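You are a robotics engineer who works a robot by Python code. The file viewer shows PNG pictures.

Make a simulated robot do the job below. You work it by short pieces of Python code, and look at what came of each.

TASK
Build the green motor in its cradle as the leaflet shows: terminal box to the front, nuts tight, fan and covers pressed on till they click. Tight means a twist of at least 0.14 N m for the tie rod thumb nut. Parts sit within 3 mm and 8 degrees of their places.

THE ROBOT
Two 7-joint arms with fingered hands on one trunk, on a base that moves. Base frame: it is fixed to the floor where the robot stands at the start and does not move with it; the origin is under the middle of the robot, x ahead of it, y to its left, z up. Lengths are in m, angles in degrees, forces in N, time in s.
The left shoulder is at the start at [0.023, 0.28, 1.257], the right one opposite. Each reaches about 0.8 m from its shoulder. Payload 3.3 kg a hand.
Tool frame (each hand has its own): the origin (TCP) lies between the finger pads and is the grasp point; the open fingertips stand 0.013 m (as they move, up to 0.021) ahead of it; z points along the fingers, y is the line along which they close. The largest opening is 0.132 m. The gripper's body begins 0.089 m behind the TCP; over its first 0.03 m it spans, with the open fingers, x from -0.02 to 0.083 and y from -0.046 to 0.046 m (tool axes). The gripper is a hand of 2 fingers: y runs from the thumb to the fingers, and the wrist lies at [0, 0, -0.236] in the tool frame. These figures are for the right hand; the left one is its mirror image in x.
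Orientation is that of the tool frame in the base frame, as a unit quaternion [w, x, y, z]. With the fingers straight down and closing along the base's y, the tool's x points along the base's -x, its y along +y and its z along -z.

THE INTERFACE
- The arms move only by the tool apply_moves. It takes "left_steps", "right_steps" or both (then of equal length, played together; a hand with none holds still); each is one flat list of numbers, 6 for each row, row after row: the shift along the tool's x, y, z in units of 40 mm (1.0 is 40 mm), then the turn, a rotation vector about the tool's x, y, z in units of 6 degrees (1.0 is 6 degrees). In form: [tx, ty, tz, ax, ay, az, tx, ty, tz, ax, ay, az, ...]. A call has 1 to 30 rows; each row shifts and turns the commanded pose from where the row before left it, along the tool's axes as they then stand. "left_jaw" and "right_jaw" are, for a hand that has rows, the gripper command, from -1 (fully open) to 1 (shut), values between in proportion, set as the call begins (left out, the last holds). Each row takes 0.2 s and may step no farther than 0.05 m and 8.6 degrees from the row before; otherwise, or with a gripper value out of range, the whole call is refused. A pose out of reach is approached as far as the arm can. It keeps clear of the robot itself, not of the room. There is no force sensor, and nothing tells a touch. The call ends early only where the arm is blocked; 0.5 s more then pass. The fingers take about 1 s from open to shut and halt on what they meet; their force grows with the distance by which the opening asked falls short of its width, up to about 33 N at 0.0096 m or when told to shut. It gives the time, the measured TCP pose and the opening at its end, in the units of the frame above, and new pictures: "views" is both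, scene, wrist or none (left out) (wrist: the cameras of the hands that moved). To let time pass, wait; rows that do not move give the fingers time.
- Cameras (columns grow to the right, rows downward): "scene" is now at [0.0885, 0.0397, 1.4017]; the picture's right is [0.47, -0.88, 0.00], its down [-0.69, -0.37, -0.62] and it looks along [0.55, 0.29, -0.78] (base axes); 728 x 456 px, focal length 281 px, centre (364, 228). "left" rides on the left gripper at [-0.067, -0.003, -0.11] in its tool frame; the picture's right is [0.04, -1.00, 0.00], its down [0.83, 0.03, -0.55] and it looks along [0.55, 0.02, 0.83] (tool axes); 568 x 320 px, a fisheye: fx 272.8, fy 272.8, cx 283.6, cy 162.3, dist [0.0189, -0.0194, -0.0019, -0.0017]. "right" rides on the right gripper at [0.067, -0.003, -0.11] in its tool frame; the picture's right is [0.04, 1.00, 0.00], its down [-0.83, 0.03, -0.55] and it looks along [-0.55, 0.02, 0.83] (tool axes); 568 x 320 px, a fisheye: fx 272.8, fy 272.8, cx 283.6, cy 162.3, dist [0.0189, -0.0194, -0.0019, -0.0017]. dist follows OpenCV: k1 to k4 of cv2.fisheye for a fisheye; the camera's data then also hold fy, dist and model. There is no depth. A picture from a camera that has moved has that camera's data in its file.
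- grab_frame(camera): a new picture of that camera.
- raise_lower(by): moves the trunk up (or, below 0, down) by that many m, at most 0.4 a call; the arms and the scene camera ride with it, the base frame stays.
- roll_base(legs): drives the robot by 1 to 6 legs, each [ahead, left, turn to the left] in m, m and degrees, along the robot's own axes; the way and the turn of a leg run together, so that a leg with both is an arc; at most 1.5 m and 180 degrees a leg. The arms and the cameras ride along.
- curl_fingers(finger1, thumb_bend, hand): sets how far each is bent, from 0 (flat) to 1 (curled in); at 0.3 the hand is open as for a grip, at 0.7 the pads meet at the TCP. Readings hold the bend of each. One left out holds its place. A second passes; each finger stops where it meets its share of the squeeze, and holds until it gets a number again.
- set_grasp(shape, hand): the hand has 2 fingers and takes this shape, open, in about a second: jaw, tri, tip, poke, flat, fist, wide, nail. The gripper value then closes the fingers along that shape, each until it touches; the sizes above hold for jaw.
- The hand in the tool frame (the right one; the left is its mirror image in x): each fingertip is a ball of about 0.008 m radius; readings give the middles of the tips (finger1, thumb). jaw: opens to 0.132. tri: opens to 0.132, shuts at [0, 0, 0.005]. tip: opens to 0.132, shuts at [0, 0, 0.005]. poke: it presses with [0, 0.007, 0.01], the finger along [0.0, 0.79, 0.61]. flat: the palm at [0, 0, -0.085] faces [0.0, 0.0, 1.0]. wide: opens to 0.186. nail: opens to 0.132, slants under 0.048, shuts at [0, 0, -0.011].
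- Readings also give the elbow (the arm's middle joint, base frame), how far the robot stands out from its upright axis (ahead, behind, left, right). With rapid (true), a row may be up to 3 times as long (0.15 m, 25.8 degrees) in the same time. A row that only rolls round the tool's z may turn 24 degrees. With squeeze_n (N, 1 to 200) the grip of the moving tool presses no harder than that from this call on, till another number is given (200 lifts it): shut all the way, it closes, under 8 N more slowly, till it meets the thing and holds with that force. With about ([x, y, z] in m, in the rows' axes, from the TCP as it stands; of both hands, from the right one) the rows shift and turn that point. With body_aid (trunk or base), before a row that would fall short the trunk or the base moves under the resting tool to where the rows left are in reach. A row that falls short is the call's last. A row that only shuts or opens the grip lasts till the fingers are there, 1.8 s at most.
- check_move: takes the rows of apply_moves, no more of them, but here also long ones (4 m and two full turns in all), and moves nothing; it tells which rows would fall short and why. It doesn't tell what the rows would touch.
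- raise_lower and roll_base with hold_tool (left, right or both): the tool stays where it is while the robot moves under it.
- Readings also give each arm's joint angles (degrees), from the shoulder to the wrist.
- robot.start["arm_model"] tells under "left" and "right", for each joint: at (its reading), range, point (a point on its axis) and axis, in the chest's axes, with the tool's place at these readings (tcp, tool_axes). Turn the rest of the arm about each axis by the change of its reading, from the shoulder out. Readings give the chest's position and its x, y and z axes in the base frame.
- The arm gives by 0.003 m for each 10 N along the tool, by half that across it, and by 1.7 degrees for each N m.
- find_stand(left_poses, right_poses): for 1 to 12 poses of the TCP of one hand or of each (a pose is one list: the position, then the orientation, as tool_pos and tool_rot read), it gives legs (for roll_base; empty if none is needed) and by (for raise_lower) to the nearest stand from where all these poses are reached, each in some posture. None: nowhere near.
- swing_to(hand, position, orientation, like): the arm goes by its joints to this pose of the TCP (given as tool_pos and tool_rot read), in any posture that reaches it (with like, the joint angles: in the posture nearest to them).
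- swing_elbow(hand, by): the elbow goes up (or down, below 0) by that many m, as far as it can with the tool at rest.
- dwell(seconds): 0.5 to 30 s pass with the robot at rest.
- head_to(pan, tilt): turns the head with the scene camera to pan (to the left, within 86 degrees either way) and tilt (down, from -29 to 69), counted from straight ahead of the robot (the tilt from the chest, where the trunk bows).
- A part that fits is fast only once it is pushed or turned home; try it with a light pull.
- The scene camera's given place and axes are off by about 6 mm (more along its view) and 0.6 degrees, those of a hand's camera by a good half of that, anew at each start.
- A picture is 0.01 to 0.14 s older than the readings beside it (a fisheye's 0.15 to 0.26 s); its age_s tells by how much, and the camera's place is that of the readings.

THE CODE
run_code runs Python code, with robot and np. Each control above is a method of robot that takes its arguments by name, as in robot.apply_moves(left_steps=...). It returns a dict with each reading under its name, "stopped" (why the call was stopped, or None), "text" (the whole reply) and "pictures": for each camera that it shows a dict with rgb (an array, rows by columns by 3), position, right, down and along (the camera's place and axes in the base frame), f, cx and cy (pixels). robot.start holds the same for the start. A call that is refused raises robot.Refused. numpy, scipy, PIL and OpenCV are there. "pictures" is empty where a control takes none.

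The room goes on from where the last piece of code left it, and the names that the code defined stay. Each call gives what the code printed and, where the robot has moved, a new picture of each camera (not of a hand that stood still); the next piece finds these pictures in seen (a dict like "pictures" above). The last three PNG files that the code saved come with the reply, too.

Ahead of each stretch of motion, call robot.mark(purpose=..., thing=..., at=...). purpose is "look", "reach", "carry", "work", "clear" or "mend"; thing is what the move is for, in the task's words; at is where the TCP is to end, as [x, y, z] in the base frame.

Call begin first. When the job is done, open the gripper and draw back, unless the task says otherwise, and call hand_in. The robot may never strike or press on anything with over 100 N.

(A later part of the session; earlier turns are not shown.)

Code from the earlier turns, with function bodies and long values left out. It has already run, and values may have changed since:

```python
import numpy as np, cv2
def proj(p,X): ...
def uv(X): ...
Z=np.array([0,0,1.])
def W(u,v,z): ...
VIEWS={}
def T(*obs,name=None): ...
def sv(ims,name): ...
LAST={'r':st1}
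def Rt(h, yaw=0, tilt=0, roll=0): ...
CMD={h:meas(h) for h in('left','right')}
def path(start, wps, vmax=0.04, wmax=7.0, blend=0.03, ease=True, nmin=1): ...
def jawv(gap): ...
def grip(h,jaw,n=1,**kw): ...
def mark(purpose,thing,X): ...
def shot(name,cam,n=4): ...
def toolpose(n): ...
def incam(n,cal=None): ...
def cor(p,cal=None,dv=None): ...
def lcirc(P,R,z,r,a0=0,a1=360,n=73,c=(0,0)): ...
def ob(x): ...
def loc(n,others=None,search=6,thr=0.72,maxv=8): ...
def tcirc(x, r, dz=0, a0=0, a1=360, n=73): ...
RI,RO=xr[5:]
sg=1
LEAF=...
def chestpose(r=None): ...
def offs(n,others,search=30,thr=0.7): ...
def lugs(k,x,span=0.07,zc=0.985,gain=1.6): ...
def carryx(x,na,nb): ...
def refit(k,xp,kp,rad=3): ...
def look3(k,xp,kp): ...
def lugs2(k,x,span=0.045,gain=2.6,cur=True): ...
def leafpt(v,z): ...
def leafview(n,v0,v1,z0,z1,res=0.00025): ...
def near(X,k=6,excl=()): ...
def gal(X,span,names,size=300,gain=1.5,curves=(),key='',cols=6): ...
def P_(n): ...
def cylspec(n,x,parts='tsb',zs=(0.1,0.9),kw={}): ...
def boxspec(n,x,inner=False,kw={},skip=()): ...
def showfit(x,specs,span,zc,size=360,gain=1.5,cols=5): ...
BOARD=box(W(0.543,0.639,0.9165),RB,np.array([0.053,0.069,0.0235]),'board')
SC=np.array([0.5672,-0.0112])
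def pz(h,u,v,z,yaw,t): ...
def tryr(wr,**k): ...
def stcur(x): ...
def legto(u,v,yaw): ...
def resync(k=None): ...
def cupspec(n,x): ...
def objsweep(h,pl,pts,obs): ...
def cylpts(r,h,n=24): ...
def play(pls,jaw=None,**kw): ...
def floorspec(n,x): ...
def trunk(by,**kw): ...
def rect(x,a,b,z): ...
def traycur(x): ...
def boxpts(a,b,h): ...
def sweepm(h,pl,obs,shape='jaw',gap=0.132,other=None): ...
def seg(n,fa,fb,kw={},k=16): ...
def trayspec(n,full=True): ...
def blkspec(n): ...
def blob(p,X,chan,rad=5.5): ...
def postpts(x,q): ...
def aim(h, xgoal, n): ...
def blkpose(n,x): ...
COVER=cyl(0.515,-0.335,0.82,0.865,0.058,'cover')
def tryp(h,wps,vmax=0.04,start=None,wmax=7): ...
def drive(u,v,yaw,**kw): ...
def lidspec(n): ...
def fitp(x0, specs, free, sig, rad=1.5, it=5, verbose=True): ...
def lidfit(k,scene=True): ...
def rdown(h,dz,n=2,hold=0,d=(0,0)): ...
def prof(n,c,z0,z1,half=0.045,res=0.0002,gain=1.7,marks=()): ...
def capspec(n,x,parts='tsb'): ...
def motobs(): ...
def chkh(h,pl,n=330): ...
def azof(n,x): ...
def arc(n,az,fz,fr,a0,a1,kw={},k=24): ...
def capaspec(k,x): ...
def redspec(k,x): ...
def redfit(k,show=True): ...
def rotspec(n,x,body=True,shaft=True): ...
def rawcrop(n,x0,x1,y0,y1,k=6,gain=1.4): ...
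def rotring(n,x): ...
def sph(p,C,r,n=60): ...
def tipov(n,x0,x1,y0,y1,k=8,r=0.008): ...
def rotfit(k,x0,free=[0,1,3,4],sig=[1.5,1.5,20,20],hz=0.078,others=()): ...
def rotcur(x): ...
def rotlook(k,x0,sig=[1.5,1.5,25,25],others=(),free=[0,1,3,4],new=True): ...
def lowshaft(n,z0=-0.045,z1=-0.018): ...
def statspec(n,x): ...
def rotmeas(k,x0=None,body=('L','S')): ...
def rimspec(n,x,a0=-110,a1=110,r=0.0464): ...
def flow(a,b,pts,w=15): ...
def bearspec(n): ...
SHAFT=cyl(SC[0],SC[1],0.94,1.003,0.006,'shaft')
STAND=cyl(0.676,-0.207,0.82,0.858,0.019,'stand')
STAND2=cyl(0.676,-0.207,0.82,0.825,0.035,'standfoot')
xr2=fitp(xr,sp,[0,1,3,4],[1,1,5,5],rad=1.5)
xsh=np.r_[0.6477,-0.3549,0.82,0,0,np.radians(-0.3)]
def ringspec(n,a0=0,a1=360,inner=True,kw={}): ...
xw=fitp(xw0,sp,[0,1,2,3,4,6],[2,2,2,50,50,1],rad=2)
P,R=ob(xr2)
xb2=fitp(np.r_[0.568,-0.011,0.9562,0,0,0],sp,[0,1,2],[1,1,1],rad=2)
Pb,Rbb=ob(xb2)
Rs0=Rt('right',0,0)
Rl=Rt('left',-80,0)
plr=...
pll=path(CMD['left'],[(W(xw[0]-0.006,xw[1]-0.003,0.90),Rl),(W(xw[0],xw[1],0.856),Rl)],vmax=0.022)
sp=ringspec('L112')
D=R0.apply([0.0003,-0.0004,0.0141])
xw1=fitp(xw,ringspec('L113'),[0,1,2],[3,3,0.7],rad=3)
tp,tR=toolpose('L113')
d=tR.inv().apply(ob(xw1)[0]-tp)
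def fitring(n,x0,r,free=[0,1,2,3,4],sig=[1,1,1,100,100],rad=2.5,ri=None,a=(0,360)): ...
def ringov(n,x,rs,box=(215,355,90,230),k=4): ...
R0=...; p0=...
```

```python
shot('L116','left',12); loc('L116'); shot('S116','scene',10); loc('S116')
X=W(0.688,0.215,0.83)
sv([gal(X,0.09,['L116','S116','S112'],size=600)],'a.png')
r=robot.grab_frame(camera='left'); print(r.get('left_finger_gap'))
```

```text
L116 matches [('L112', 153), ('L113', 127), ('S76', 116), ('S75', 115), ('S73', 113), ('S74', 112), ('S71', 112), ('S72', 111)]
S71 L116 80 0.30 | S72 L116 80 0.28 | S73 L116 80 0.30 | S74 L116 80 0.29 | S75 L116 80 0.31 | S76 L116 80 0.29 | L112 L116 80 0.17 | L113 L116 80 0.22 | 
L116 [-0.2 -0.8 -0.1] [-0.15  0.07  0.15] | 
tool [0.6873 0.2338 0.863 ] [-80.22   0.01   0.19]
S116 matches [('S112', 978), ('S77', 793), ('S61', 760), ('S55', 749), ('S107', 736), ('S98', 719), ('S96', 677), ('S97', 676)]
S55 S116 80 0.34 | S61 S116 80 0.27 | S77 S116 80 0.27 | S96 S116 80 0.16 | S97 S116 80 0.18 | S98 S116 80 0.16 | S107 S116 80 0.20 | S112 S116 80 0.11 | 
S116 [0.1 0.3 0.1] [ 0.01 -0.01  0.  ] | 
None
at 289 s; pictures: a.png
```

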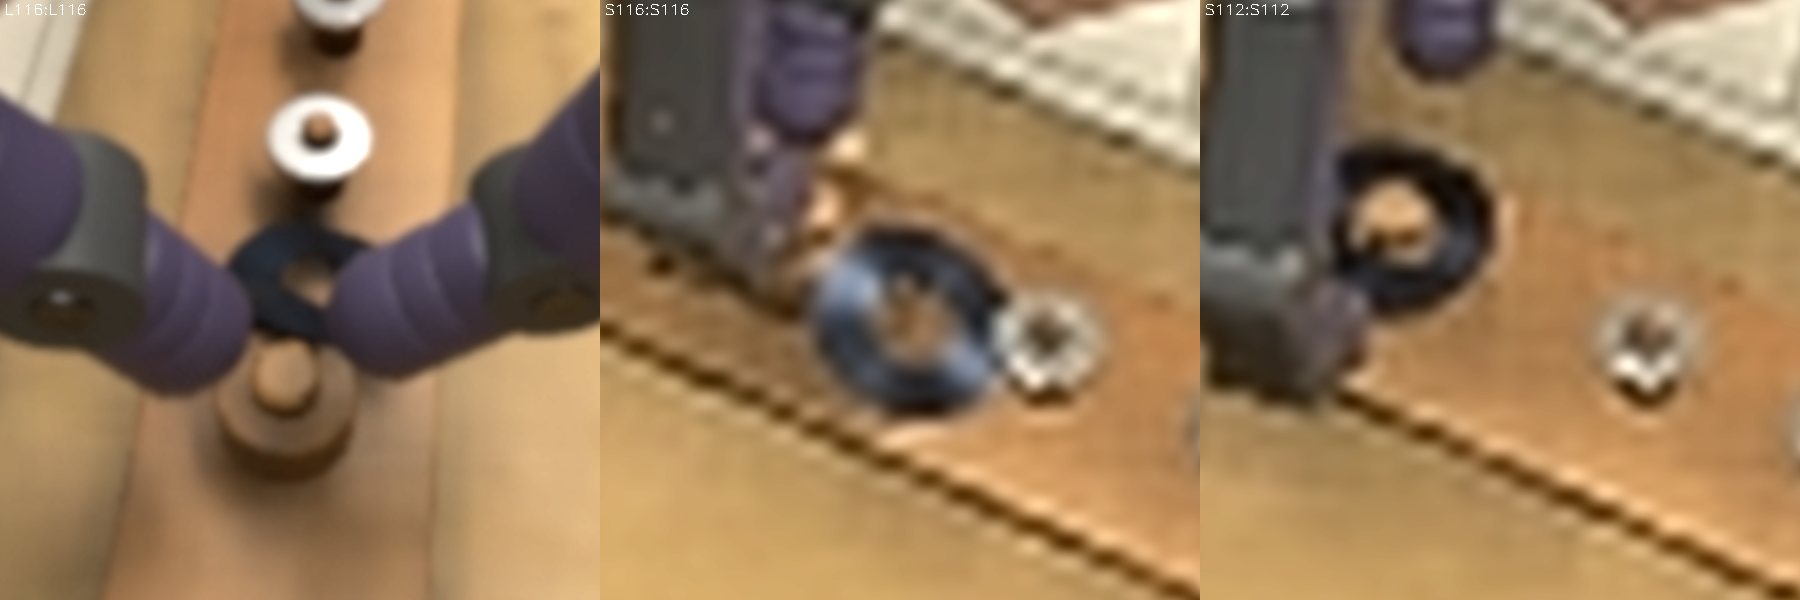

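```python
gal(X,0.09,['L116','S116'],size=600,key='w')
print(T(('wL116',312,282),('wS116',312,320)))
c0=T(('wL116',312,282),('wS116',312,320))[0]
best=[]
for rx in (0,20,-20):
  for ry in (0,20,-20):
    x0=np.r_[c0,np.radians(rx),np.radians(ry),0,0.0154,0.0068]
    sp=[('S116',lambda x:lcirc(*ob(x),0,x[6],0,360,50),dict(ch=[1,0.3,-0.7],sign=None) if False else dict(ch=[1,0,-1])),('L116',lambda x:lcirc(*ob(x),0,x[6],-10,100,20),dict(ch=[1,0,-1])),('L116',lambda x:lcirc(*ob(x),0,x[6],-110,-10,20),dict(ch=[1,0,-1])),('L116',lambda x:lcirc(*ob(x),0,x[7],-120,80,20),dict(ch=[1,0,-1]))]
    x=fitp(x0,sp,[0,1,2,3,4],[3,3,3,400,400],rad=2); best.append(x)
sv([np.vstack([np.hstack([gal(ob(x)[0],0.06,['L116','S116'],size=280,curves=[lcirc(*ob(x),0,0.0154),lcirc(*ob(x),0,0.0068)]) for x in best[i:i+3]]) for i in (0,3,6)])],'a.png')
```

```text
(array([0.6862, 0.2117, 0.8296]), array([-0.4, -0.4,  0.1, -0.1]))
fit [0.6842 0.2114 0.831 ] deg [21.04 -1.58  0.  ] [0.0154 0.0068] sd [ 0.1   0.27  0.46  8.07 20.34] n [50, 12, 13, 15] med [-0.06, 0.03, -0.03, -0.05]
fit [0.684  0.2115 0.831 ] deg [21.01 -3.9   0.  ] [0.0154 0.0068] sd [ 0.11  0.29  0.49  7.6  23.27] n [50, 12, 13, 15] med [-0.22, -0.01, 0.0, -0.07]
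fit [0.6877 0.2115 0.8288] deg [ 7.42 -8.65  0.  ] [0.0154 0.0068] sd [  0.23   0.48   0.63 114.84  85.8 ] n [50, 2, 0, 4] med [0.08, 0.07, None, 0.01]
fit [0.6843 0.2114 0.8309] deg [21.01 -2.25  0.  ] [0.0154 0.0068] sd [ 0.1   0.27  0.47  8.78 21.22] n [50, 12, 15, 14] med [-0.06, 0.1, -0.08, -0.17]
fit [0.6841 0.2115 0.8312] deg [20.59 -1.55  0.  ] [0.0154 0.0068] sd [ 0.12  0.28  0.48  8.31 19.77] n [50, 12, 13, 15] med [-0.11, -0.05, 0.01, -0.12]
fit [0.6843 0.2114 0.8311] deg [21.06 -1.01  0.  ] [0.0154 0.0068] sd [ 0.11  0.27  0.46  8.04 20.94] n [50, 12, 13, 15] med [-0.08, -0.01, 0.02, -0.13]
fit [0.6875 0.209  0.8326] deg [  6.69 -15.38   0.  ] [0.0154 0.0068] sd [ 0.2   0.42  0.66 11.48 26.68] n [33, 9, 1, 12] med [0.53, -0.01, 0.01, 0.28]
fit [0.6842 0.2113 0.831 ] deg [21.06 -1.48  0.  ] [0.0154 0.0068] sd [ 0.12  0.27  0.46  8.62 20.63] n [50, 12, 13, 15] med [-0.06, 0.0, 0.05, -0.19]
fit [0.6883 0.2094 0.8309] deg [-27.95 -56.11   0.  ] [0.0154 0.0068] sd [ 0.17  0.34  0.48 14.52 19.76] n [33, 6, 5, 6] med [-0.23, -0.07, 0.02, 0.53]
at 289 s; pictures: a.png
```

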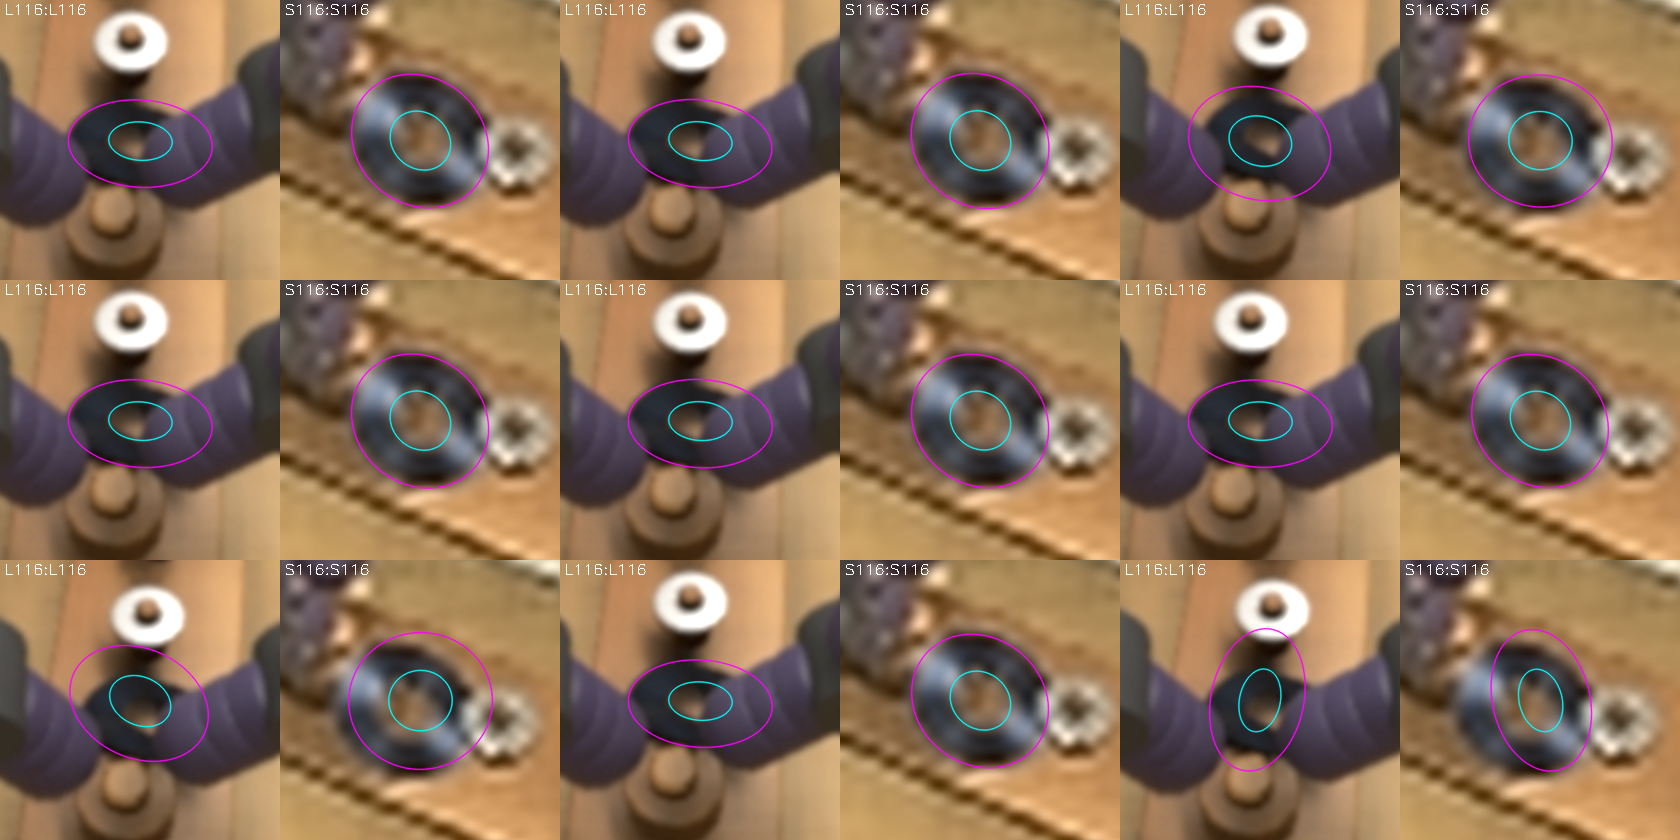

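```python
xw2=best[0].copy()
sv([tipov(n,200,370,100,240,k=3) for n in ['L10','L11','L12']],'a.png')
for n in ['L10','L11','L12','L13','L15','L16','L17']: print(n,np.round(VIEWS[n]['read']['left_fingertips'],4).tolist(),VIEWS[n]['read']['left_finger_gap'],uv(toolpose(n)[0]))
tp,tR=toolpose('L13')
sv([gal(tp+Z*0.01,0.1,['R13','S13'] if 'S13' in VIEWS else ['R13'],size=600)],'b.png')
print([n for n in VIEWS if n[0]=='S'])
```

```text
L10 [[0.0001, 0.0255, -0.0128], [0.0005, -0.0291, -0.0109]] 0.0382 [0.6871 0.2823 0.8669]
L11 [[0.0001, 0.0192, -0.0114], [0.0008, -0.0228, -0.0113]] 0.0261 [0.6871 0.2832 0.83  ]
L12 [[0.0005, 0.018, -0.012], [-0.0007, -0.0216, -0.0114]] 0.0247 [0.6882 0.2837 0.8626]
L13 [[-0.0004, 0.0195, -0.0117], [-0.0007, -0.0216, -0.0114]] 0.0241 [ 0.5663 -0.0142  0.8949]
L15 [[0.0, 0.0309, -0.0114], [-0.0007, -0.0311, -0.0116]] 0.0471 [ 0.566  -0.0124  0.869 ]
L16 [[0.0, 0.0309, -0.0114], [-0.0007, -0.0311, -0.0116]] 0.0473 [0.6261 0.2289 0.8187]
L17 [[0.0001, 0.0206, -0.0107], [0.0004, -0.0227, -0.0102]] 0.0248 [0.6261 0.2276 0.835 ]
['S0', 'S1', 'S2', 'S6', 'S8', 'S10', 'S21', 'S24', 'S36', 'S42', 'S50', 'S51', 'S52', 'S55', 'S56', 'S57', 'S58', 'S59', 'S61', 'S70', 'S71', 'S72', 'S73', 'S74', 'S75', 'S76', 'S77', 'S85', 'S88', 'S89', 'S92', 'S95', 'S96', 'S97', 'S98', 'S104', 'S107', 'S112', 'S116']
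at 289 s; pictures: a.png, b.png
```

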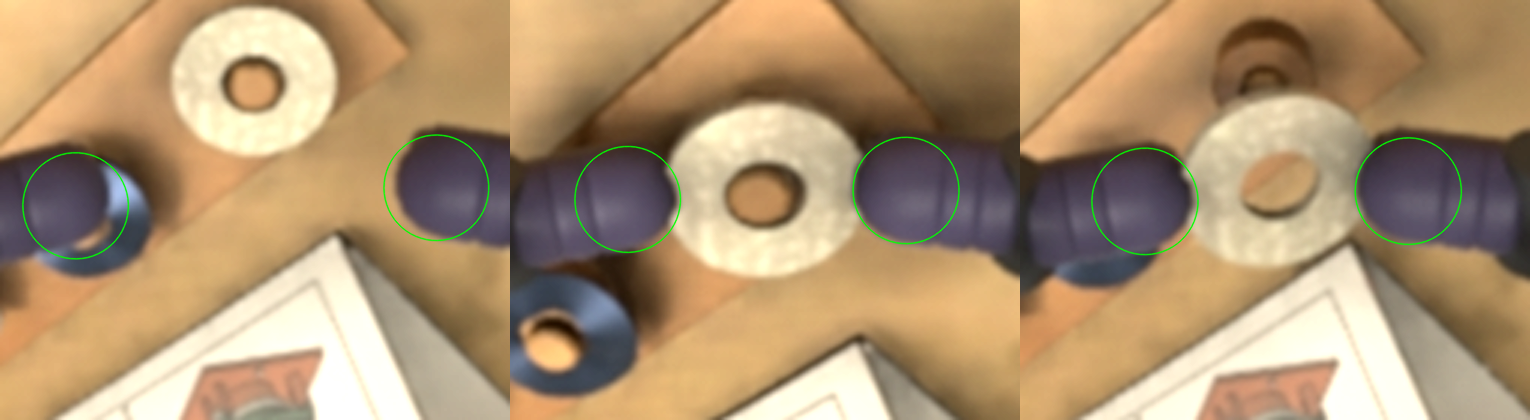

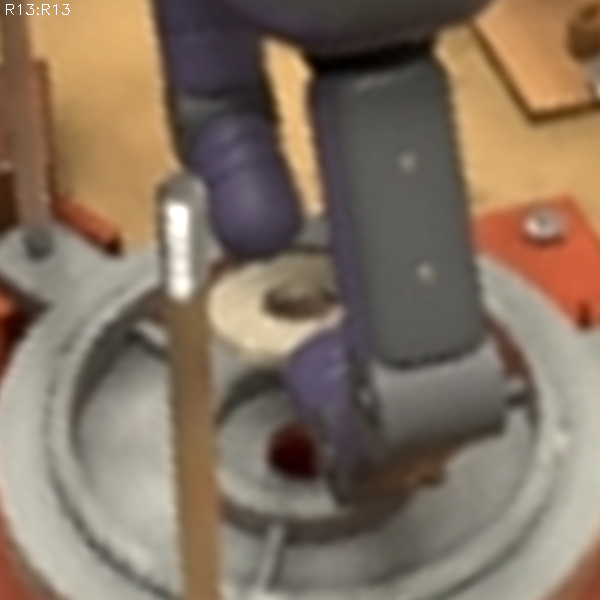

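```python
ims=[]
for n,x0 in [('L11',[0,-0.001,-0.008,0,0]),('L12',[0,-0.002,-0.008,np.radians(-10),0]),('L12',[0,-0.002,-0.008,np.radians(10),0]),('L13',[0,-0.002,-0.008,np.radians(-10),0])]:
    x=fitring(n,np.array(x0),0.0152,sig=[2,2,3,200,200],ri=0.0062); ims.append(ringov(n,x,[0.0152,0.0062],box=(225,345,115,225),k=4))
sv(ims,'a.png')
sv([rawcrop(n,170,400,110,230,4,2.6) for n in ['L15']]+[rawcrop('L17',170,400,110,230,4,2.6)],'b.png')
```

```text
ring in tool mm [  0.75  -1.55 -10.5 ] tilt [-2.3  2.4]
ring in tool mm [-0.24 -2.48 -9.54] tilt [-12.8  -0.5]
ring in tool mm [-0.23 -2.5  -9.52] tilt [-12.4  -0.5]
ring in tool mm [-0.4  -2.12 -9.82] tilt [-13.3  -0.7]
at 289 s; pictures: a.png, b.png
```

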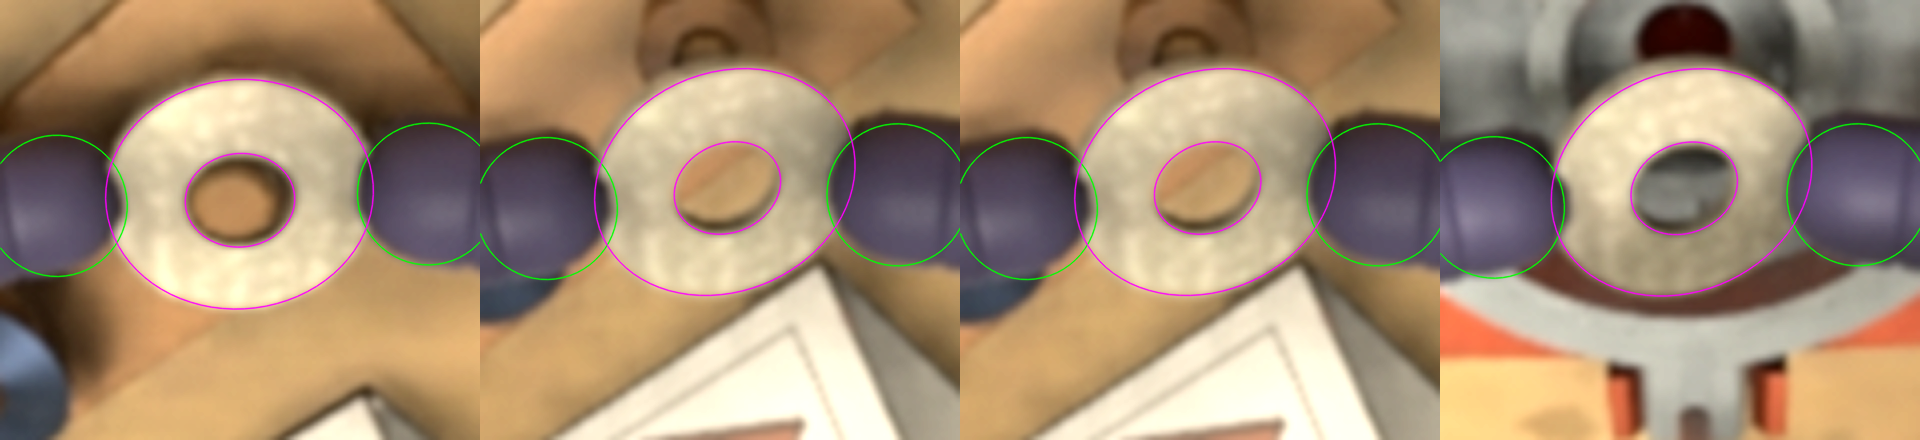

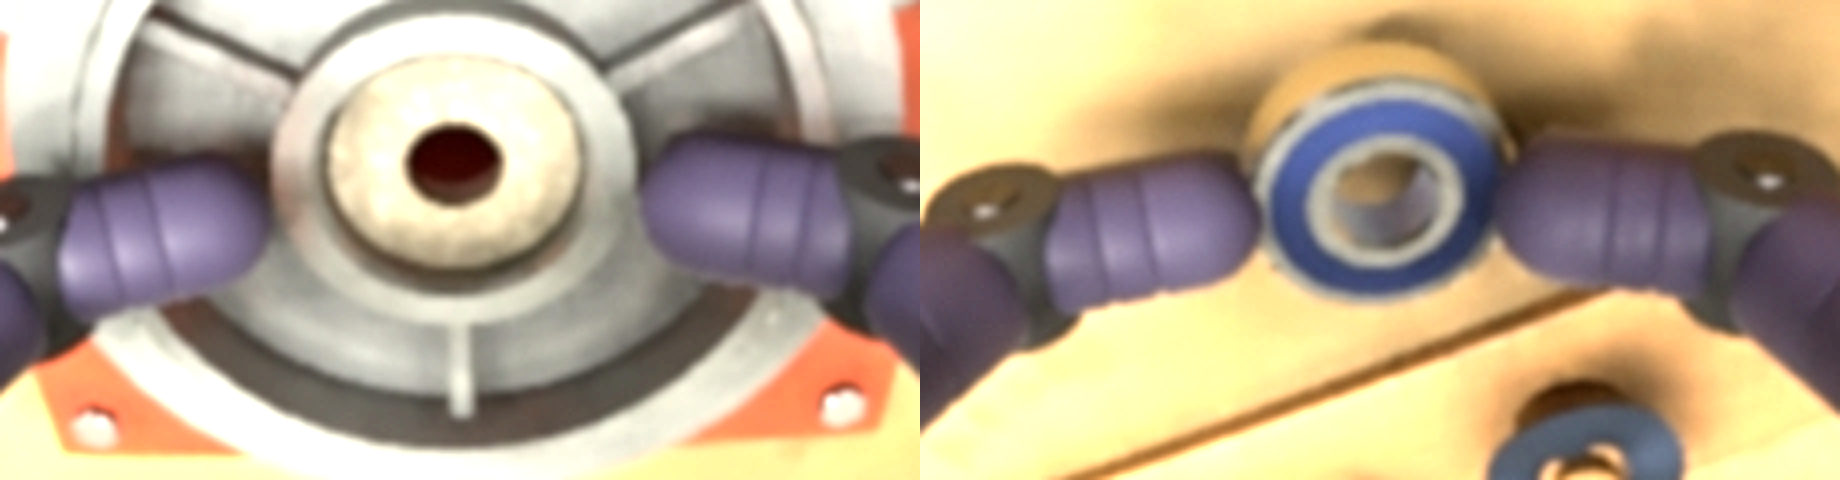

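```python
Pw,Rw=ob(xw2); nrm=Rw.apply([0,0,1]); print(uv(nrm))
Rl=Rt('left',-94,-21); print(uv(Rl.apply([0,0,-1])))
gp=Pw-Rl.apply([0,-0.001,-0.005])
pre=gp-Rl.apply([0,0,0.075])+W(-0.004,0,0)
pl=path(CMD['left'],[(pre,Rl)],vmax=0.02,wmax=6)
save=CMD['left']; ok=chkh('left',pl+[(gp,Rl)]); sweepm('left',pl,motobs()+[LEAF,BOARD],'jaw',0.01)
CMD['left']=(pre,Rl); m=sweepm('left',[(pre,Rl)],motobs()+[LEAF,BOARD],'jaw',0.132); sweepm('left',[(gp,Rl)],motobs()+[LEAF,BOARD],'nail',0.04); CMD['left']=save
if ok and m>8:
    mark('mend','wave washer',gp)
    play({'left':pl})
    r=robot.set_grasp(shape='nail',hand='left'); LAST['r']=r; print(r['stopped'],r['left_finger_gap'])
    g1=gp-Rl.apply([0,0,0.016])
    play({'left':[(pre,Rl)]+[(pre+(g1-pre)*s,Rl) for s in (0.1,0.3,0.6,0.85,1,1)]},{'left':jawv(0.040)})
    shot('L117','left',12); loc('L117'); shot('S117','scene',8); loc('S117')
    sp=[('L117',lambda x:lcirc(*ob(x),0,x[6],0,360,50),dict(ch=[1,0,-1])),('L117',lambda x:lcirc(*ob(x),0,x[7],0,360,30),dict(ch=[1,0,-1])),('S116',lambda x:lcirc(*ob(x),0,x[6],0,360,50),dict(ch=[1,0,-1])),('L116',lambda x:lcirc(*ob(x),0,x[6],-110,100,40),dict(ch=[1,0,-1]))]
    xw3=fitp(xw2,sp,[0,1,2,3,4],[2,2,1,50,50],rad=2.5)
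    tp,tR=toolpose('L117'); Pw,Rw=ob(xw3); print('in tool',np.round(tR.inv().apply(Pw-tp)*1e3,2),np.round(tR.inv().apply(Rw.apply([0,0,-1])),3))
    sv([showfit(xw3,sp[:2],0.08,0,size=560,cols=1),tipov('L117',200,370,90,230,k=4)],'a.png')
```

```text
[-0.027 -0.359  0.933]
[-0.025  -0.3575  0.9336]
7 every row is in reach
left clearance mm [('leaflet', (36.2, 'prox', 0)), ('stator', (107.6, 'palm', 5)), ('rod0', (114.4, 'wrist', 5)), ('rod120', (127.7, 'palm', 5))]
left clearance mm [('leaflet', (14.2, 'distal', 0)), ('stator', (107.6, 'palm', 0)), ('rod0', (114.4, 'wrist', 0)), ('rod120', (127.7, 'palm', 0))]
left clearance mm [('leaflet', (6.6, 'middle', 0)), ('stator', (101.4, 'wrist', 0)), ('rod0', (114.5, 'wrist', 0)), ('rod120', (129.0, 'wrist', 0))]
left t 290.6 stop None uvz [0.6772 0.1884 0.8945] ytr [-94.07 -21.28  -0.06] err mm [-0.3  1.9 -1.9] deg [-0.03 -0.28  0.07] gap 0.0 tips [[0.0003, 0.007, 0.0044], [0.0, -0.0065, 0.0048]] q [99.3, -4.8, -126.8, 73.6, -76.8, 12.1, -18.6]
None 0.1245
left t 295.2 stop None uvz [0.6828 0.208  0.842 ] ytr [-93.89 -21.04   0.03] err mm [-0.1  0.5  0.7] deg [-0.01 -0.04 -0.1 ] gap 0.04 tips [[-0.0001, 0.0281, -0.0115], [-0.0004, -0.029, -0.0104]] q [91.9, -4.0, -131.2, 67.7, -71.5, 8.2, -21.5]
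L117 matches [('S77', 48), ('S61', 47), ('S112', 47), ('L112', 47), ('S55', 46), ('S98', 45), ('S116', 45), ('S97', 44)]
S55 L117 46 0.36 | S61 L117 47 0.33 | S77 L117 48 0.36 | S97 L117 44 0.28 | S98 L117 45 0.33 | L112 L117 47 0.42 | S112 L117 47 0.30 | S116 L117 45 0.31 | 
L117 [-0.8  1.6 -3.5] [-0.08  0.22  0.07] | 
tool [0.6824 0.2063 0.8453] [-93.82 -20.97   0.25]
S117 matches [('S112', 928), ('S116', 924), ('S77', 886), ('S61', 854), ('S55', 838), ('S56', 774), ('S58', 768), ('S57', 741)]
S55 S117 80 0.19 | S56 S117 80 0.23 | S57 S117 80 0.17 | S58 S117 80 0.26 | S61 S117 80 0.21 | S77 S117 80 0.22 | S112 S117 80 0.15 | S116 S117 80 0.12 | 
S117 [0.1 0.4 0.2] [ 0.01 -0.02 -0.  ] | 
fit [0.6838 0.2108 0.8306] deg [19.95 -2.2   0.  ] [0.0154 0.0068] sd [ 0.08  0.11  0.35  9.09 19.87] n [46, 26, 50, 24] med [-0.07, -0.05, -0.15, 0.13]
in tool [ 0.93 -1.05 15.4 ] [ 0.016 -0.01   1.   ]
at 295 s; pictures: scene, left, a.png
```

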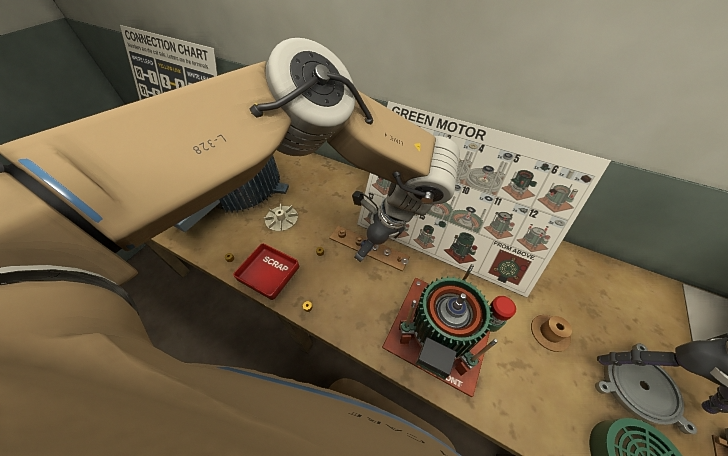

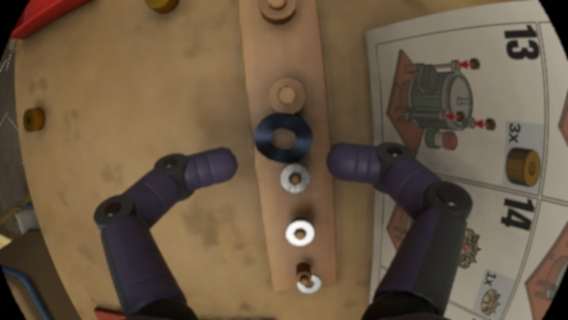

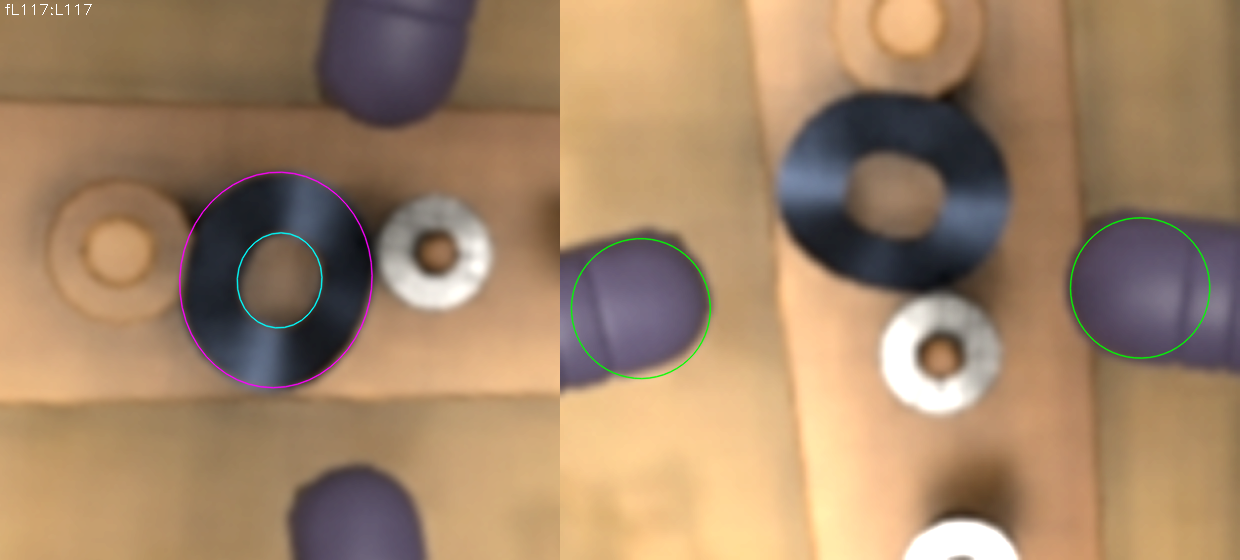

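```python
def fitring(n,x0,r,free=[0,1,2,3,4],sig=[1,1,1,100,100],rad=2.5,ri=None,a=(0,360),kw={}):
    c=incam(n); sp=[(c,lambda x:tcirc(x,r,0,a[0],a[1],60),kw)]+([(c,lambda x:tcirc(x,ri,0,0,360,30),kw)] if ri else [])
    x=fitp(np.r_[x0[:5],0],sp,free,sig,rad=rad,verbose=False); print('ring in tool mm',np.round(x[:3]*1e3,2),'tilt',np.round(np.degrees(x[3:5]),1)); return x[:5]
for kw in ({},dict(ch=[1,0,-1])):
    fitring('L117',np.array([0.0009,-0.001,0.0154,0,0]),0.0154,sig=[5,5,5,100,100],kw=kw)
    fitring('L113',np.array([0.0009,-0.0,0.0053,0,0]),0.0154,sig=[5,5,5,100,100],kw=kw)
    fitring('L112',np.array([0.0003,-0.0009,0.0187,0,0]),0.0154,sig=[5,5,5,100,100],kw=kw)
tp,tR=toolpose('L117')
tips=[tp+tR.apply([0,t[1],t[2]]) for t in LAST['r']['left_fingertips']]
p=cor('S117')
sv([gal(tp,0.12,['S117'],size=700,curves=[sph(p,t,0.008) for t in tips]+[lcirc(Pw,Rw,0,0.0154)]),rawcrop('L117',195,375,120,200,8,2.6)[:, :1000][:640].repeat(1,0) if False else gal(tp,0.12,['S117'],size=700)],'a.png')
```

```text
ring in tool mm [ 0.09 -0.89 13.26] tilt [ 3.4 -2.3]
ring in tool mm [1.24 0.01 5.52] tilt [1.8 2. ]
ring in tool mm [ 0.48 -0.79 18.99] tilt [2.2 2.6]
ring in tool mm [ 0.12 -0.93 13.16] tilt [ 4.3 -3.5]
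ring in tool mm [ 1.32 -0.01  5.97] tilt [1.  3.2]
ring in tool mm [ 0.65 -0.84 19.66] tilt [1.6 4.7]
at 295 s; pictures: a.png
```

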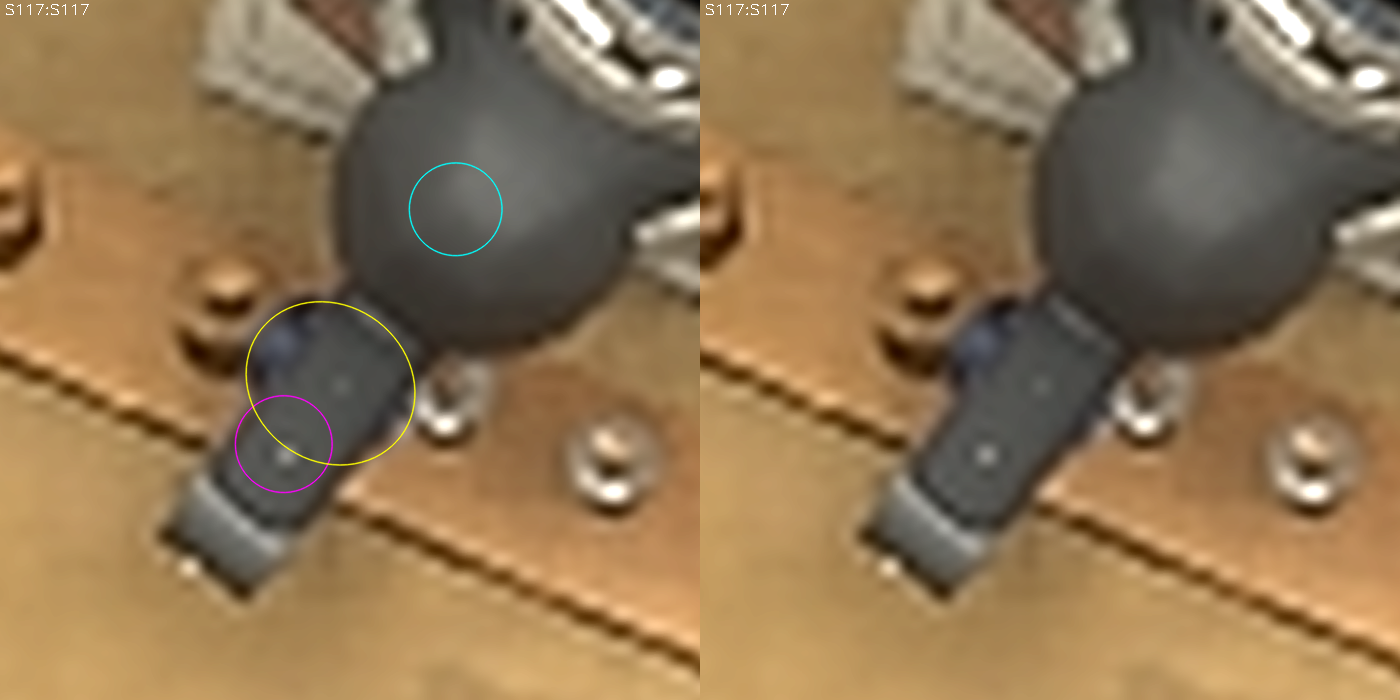

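```python
p0,R0=CMD['left']; D=R0.apply([0.0001,0.0,0.0176])
play({'left':[(p0+D*s,R0) for s in (0.4,0.8,1,1)]},{'left':jawv(0.034)})
shot('L118','left',12); loc('L118')
xt=fitring('L118',np.array([0.0,-0.001,-0.0044,0,0]),0.0154,sig=[3,3,3,100,100])
xw4=fitp(xw3,[('L118',lambda x:lcirc(*ob(x),0,x[6],0,360,50),{})],[0,1,2],[1,1,0.5],rad=2.5); tp,tR=toolpose('L118'); print('in tool',np.round(tR.inv().apply(ob(xw4)[0]-tp)*1e3,2))
sv([ringov('L118',xt,[0.0154],box=(200,370,90,230),k=5)],'a.png')
```

```text
left t 296.5 stop None uvz [0.6835 0.2138 0.826 ] ytr [-93.87 -21.11   0.13] err mm [0.1 0.1 1.2] deg [ 0.08 -0.11 -0.12] gap 0.0329 tips [[-0.0001, 0.0254, -0.011], [-0.0004, -0.0252, -0.0109]] q [89.7, -3.8, -132.5, 65.5, -69.8, 7.3, -22.6]
L118 matches [('S77', 77), ('S57', 71), ('S98', 70), ('S61', 70), ('S116', 70), ('S56', 69), ('S117', 69), ('S112', 69)]
S56 L118 69 0.31 | S57 L118 71 0.33 | S61 L118 70 0.30 | S77 L118 77 0.30 | S98 L118 70 0.30 | S112 L118 69 0.31 | S116 L118 70 0.29 | S117 L118 69 0.34 | 
L118 [-0.2 -0.5 -0.4] [-0.1   0.06  0.16] | 
tool [0.6832 0.2137 0.8257] [-93.99 -21.     0.24]
ring in tool mm [ 0.89 -0.77 -6.58] tilt [ 4.2 -0.9]
fit [0.6837 0.2104 0.8305] deg [19.95 -2.2   0.  ] [0.0154 0.0068] sd [0.09 0.12 0.39] n [42] med [-0.04]
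in tool [ 1.33 -0.78 -5.6 ]
at 296 s; pictures: scene, left, a.png
```

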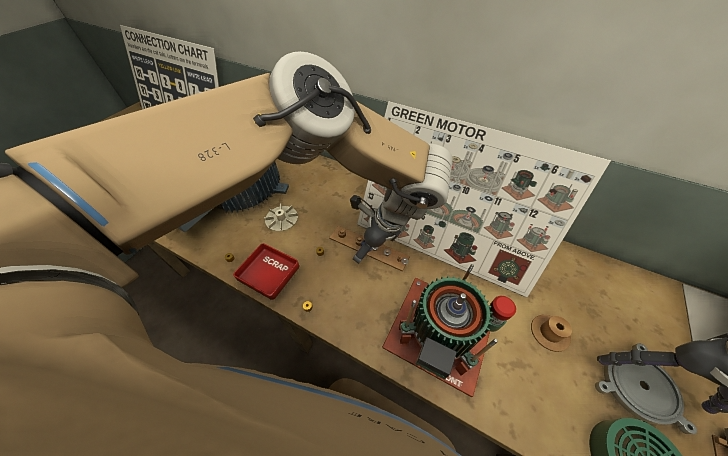

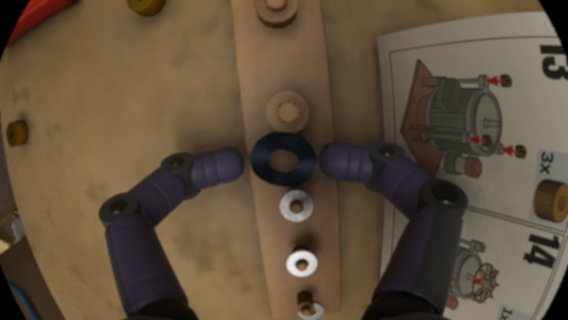

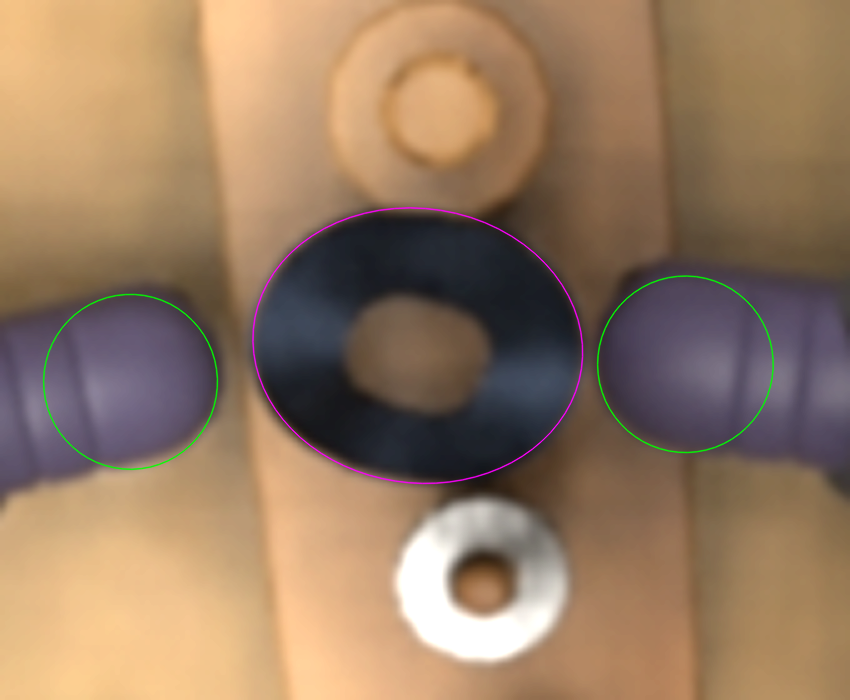

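```python
p0,R0=CMD['left']; D=R0.apply([0.0010,-0.0004,-0.0007])
play({'left':[(p0+D,R0)]})
grip('left',1,1,squeeze_n=5)
shot('L119','left',12)
xt=fitring('L119',np.array([0.0,-0.001,-0.005,0,0]),0.0154,sig=[3,3,3,100,100])
sv([ringov('L119',xt,[0.0154],box=(200,370,90,230),k=5)],'a.png')
```

```text
left t 297.0 stop None uvz [0.6843 0.2131 0.8266] ytr [-93.89 -21.04   0.03] err mm [0.6 0.6 1.5] deg [-0.01 -0.04 -0.1 ] gap 0.0337 tips [[-0.0001, 0.0254, -0.011], [-0.0003, -0.0248, -0.0119]] q [89.7, -4.0, -132.5, 65.4, -69.9, 7.4, -22.6]
left t 298.0 stop None uvz [0.6844 0.2129 0.8269] ytr [-93.87 -21.11   0.13] err mm [0.7 0.3 1.8] deg [ 0.08 -0.11 -0.12] gap 0.0265 tips [[0.0007, 0.0204, -0.012], [0.0005, -0.0217, -0.0118]] q [89.7, -4.0, -132.5, 65.4, -69.9, 7.4, -22.6]
ring in tool mm [-0.17 -0.3  -5.23] tilt [ 5.6 -0.6]
at 298 s; pictures: scene, left, a.png
```

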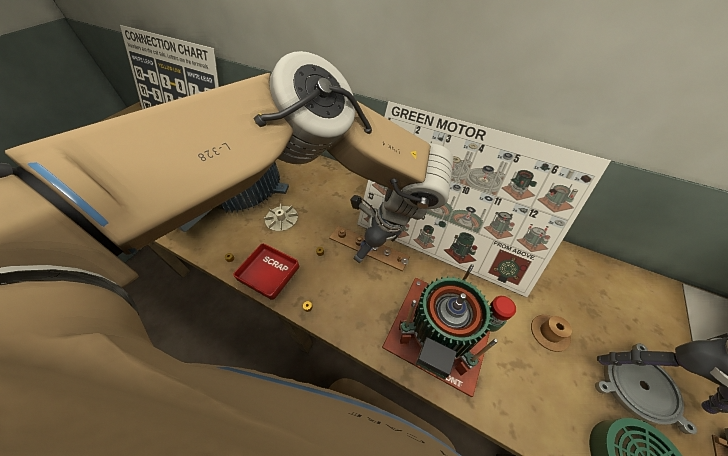

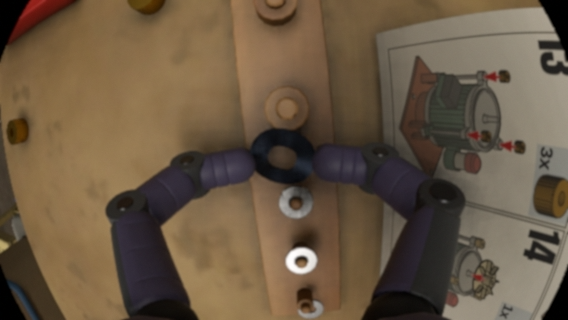

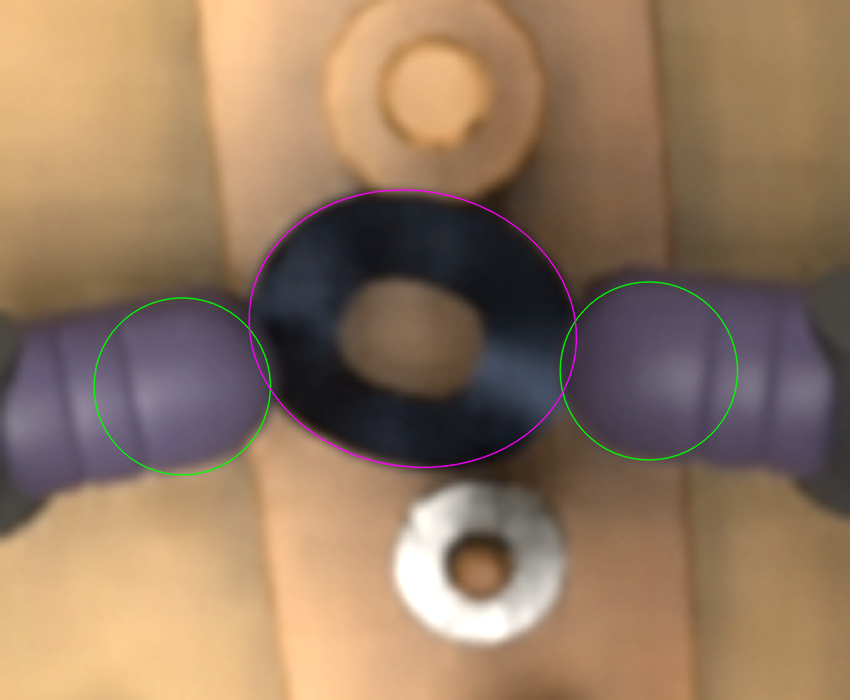

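```python
p0,R0=CMD['left']; mark('carry','wave washer',W(SC[0],SC[1],0.968))
play({'left':[(p0+W(0,dv,dz),R0) for dv,dz in ((0.0007,0.003),(0.0035,0.0075),(0.0055,0.013),(0.006,0.021),(0.006,0.027))]})
shot('L120','left',12)
xt=fitring('L120',xt,0.0154,sig=[3,3,3,100,100])
sv([ringov('L120',xt,[0.0154],box=(200,370,90,230),k=5)],'a.png')
```

```text
left t 299.5 stop None uvz [0.6838 0.2193 0.8524] ytr [-93.87 -21.11   0.13] err mm [0.  0.8 0.3] deg [ 0.08 -0.11 -0.12] gap 0.0221 tips [[-0.0003, 0.0181, -0.0109], [-0.0003, -0.0211, -0.011]] q [94.2, -1.9, -131.8, 71.1, -70.7, 8.5, -20.9]
ring in tool mm [-1.13 -1.52 -3.28] tilt [ 5.7 -1.5]
at 299 s; pictures: scene, left, a.png
```

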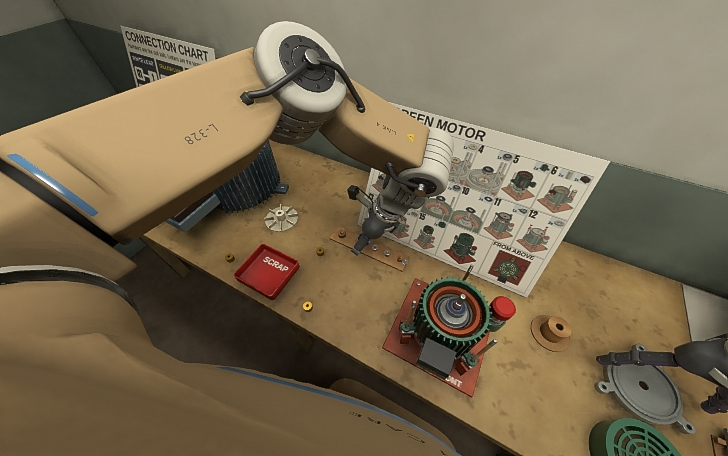

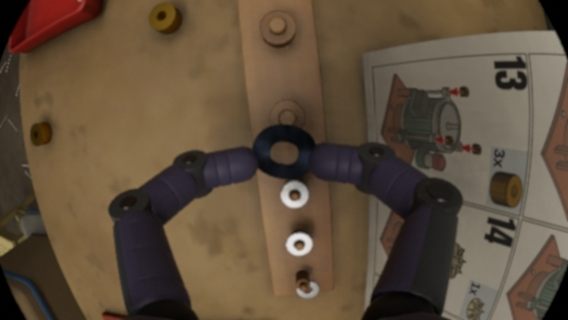

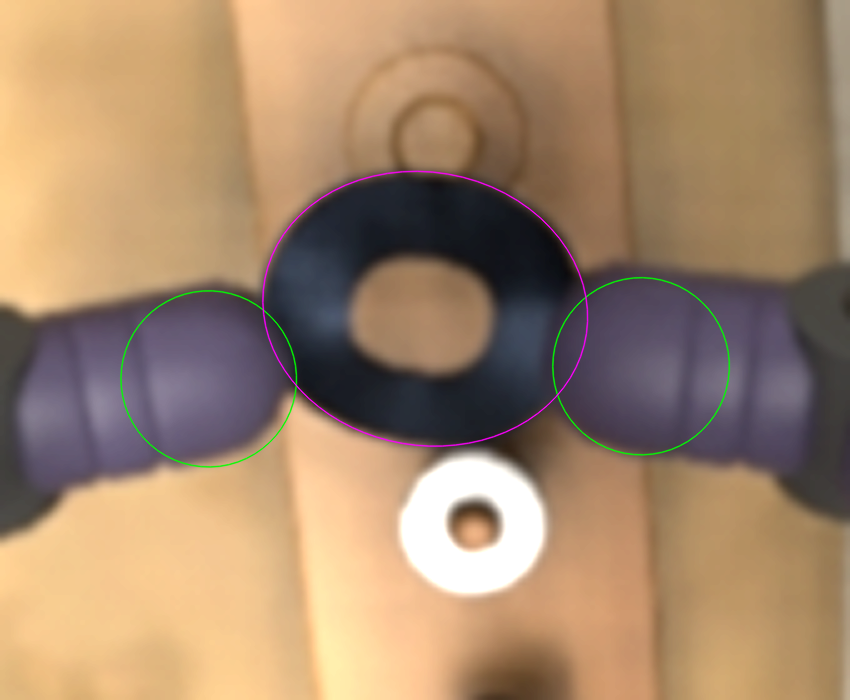

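```python
Rl=Rt('left',-80,0)
pl=path(CMD['left'],[(W(0.665,0.19,0.93),Rl)],vmax=0.025,wmax=6)
play({'left':pl})
shot('L121','left',12)
xt=fitring('L121',xt,0.0154,sig=[3,3,3,100,100])
sv([ringov('L121',xt,[0.0154],box=(200,370,90,230),k=5)],'a.png')
```

```text
left t 301.1 stop None uvz [0.6646 0.1911 0.9297] ytr [-79.96  -0.06   0.1 ] err mm [-0.4  1.1 -0.3] deg [ 0.1  -0.06 -0.04] gap 0.022 tips [[0.0003, 0.0188, -0.0112], [-0.0002, -0.0198, -0.0118]] q [103.7, 20.3, -115.7, 93.9, -68.2, 10.6, -7.1]
ring in tool mm [-1.21 -1.43 -3.21] tilt [ 6.3 -0.6]
at 301 s; pictures: scene, left, a.png
```

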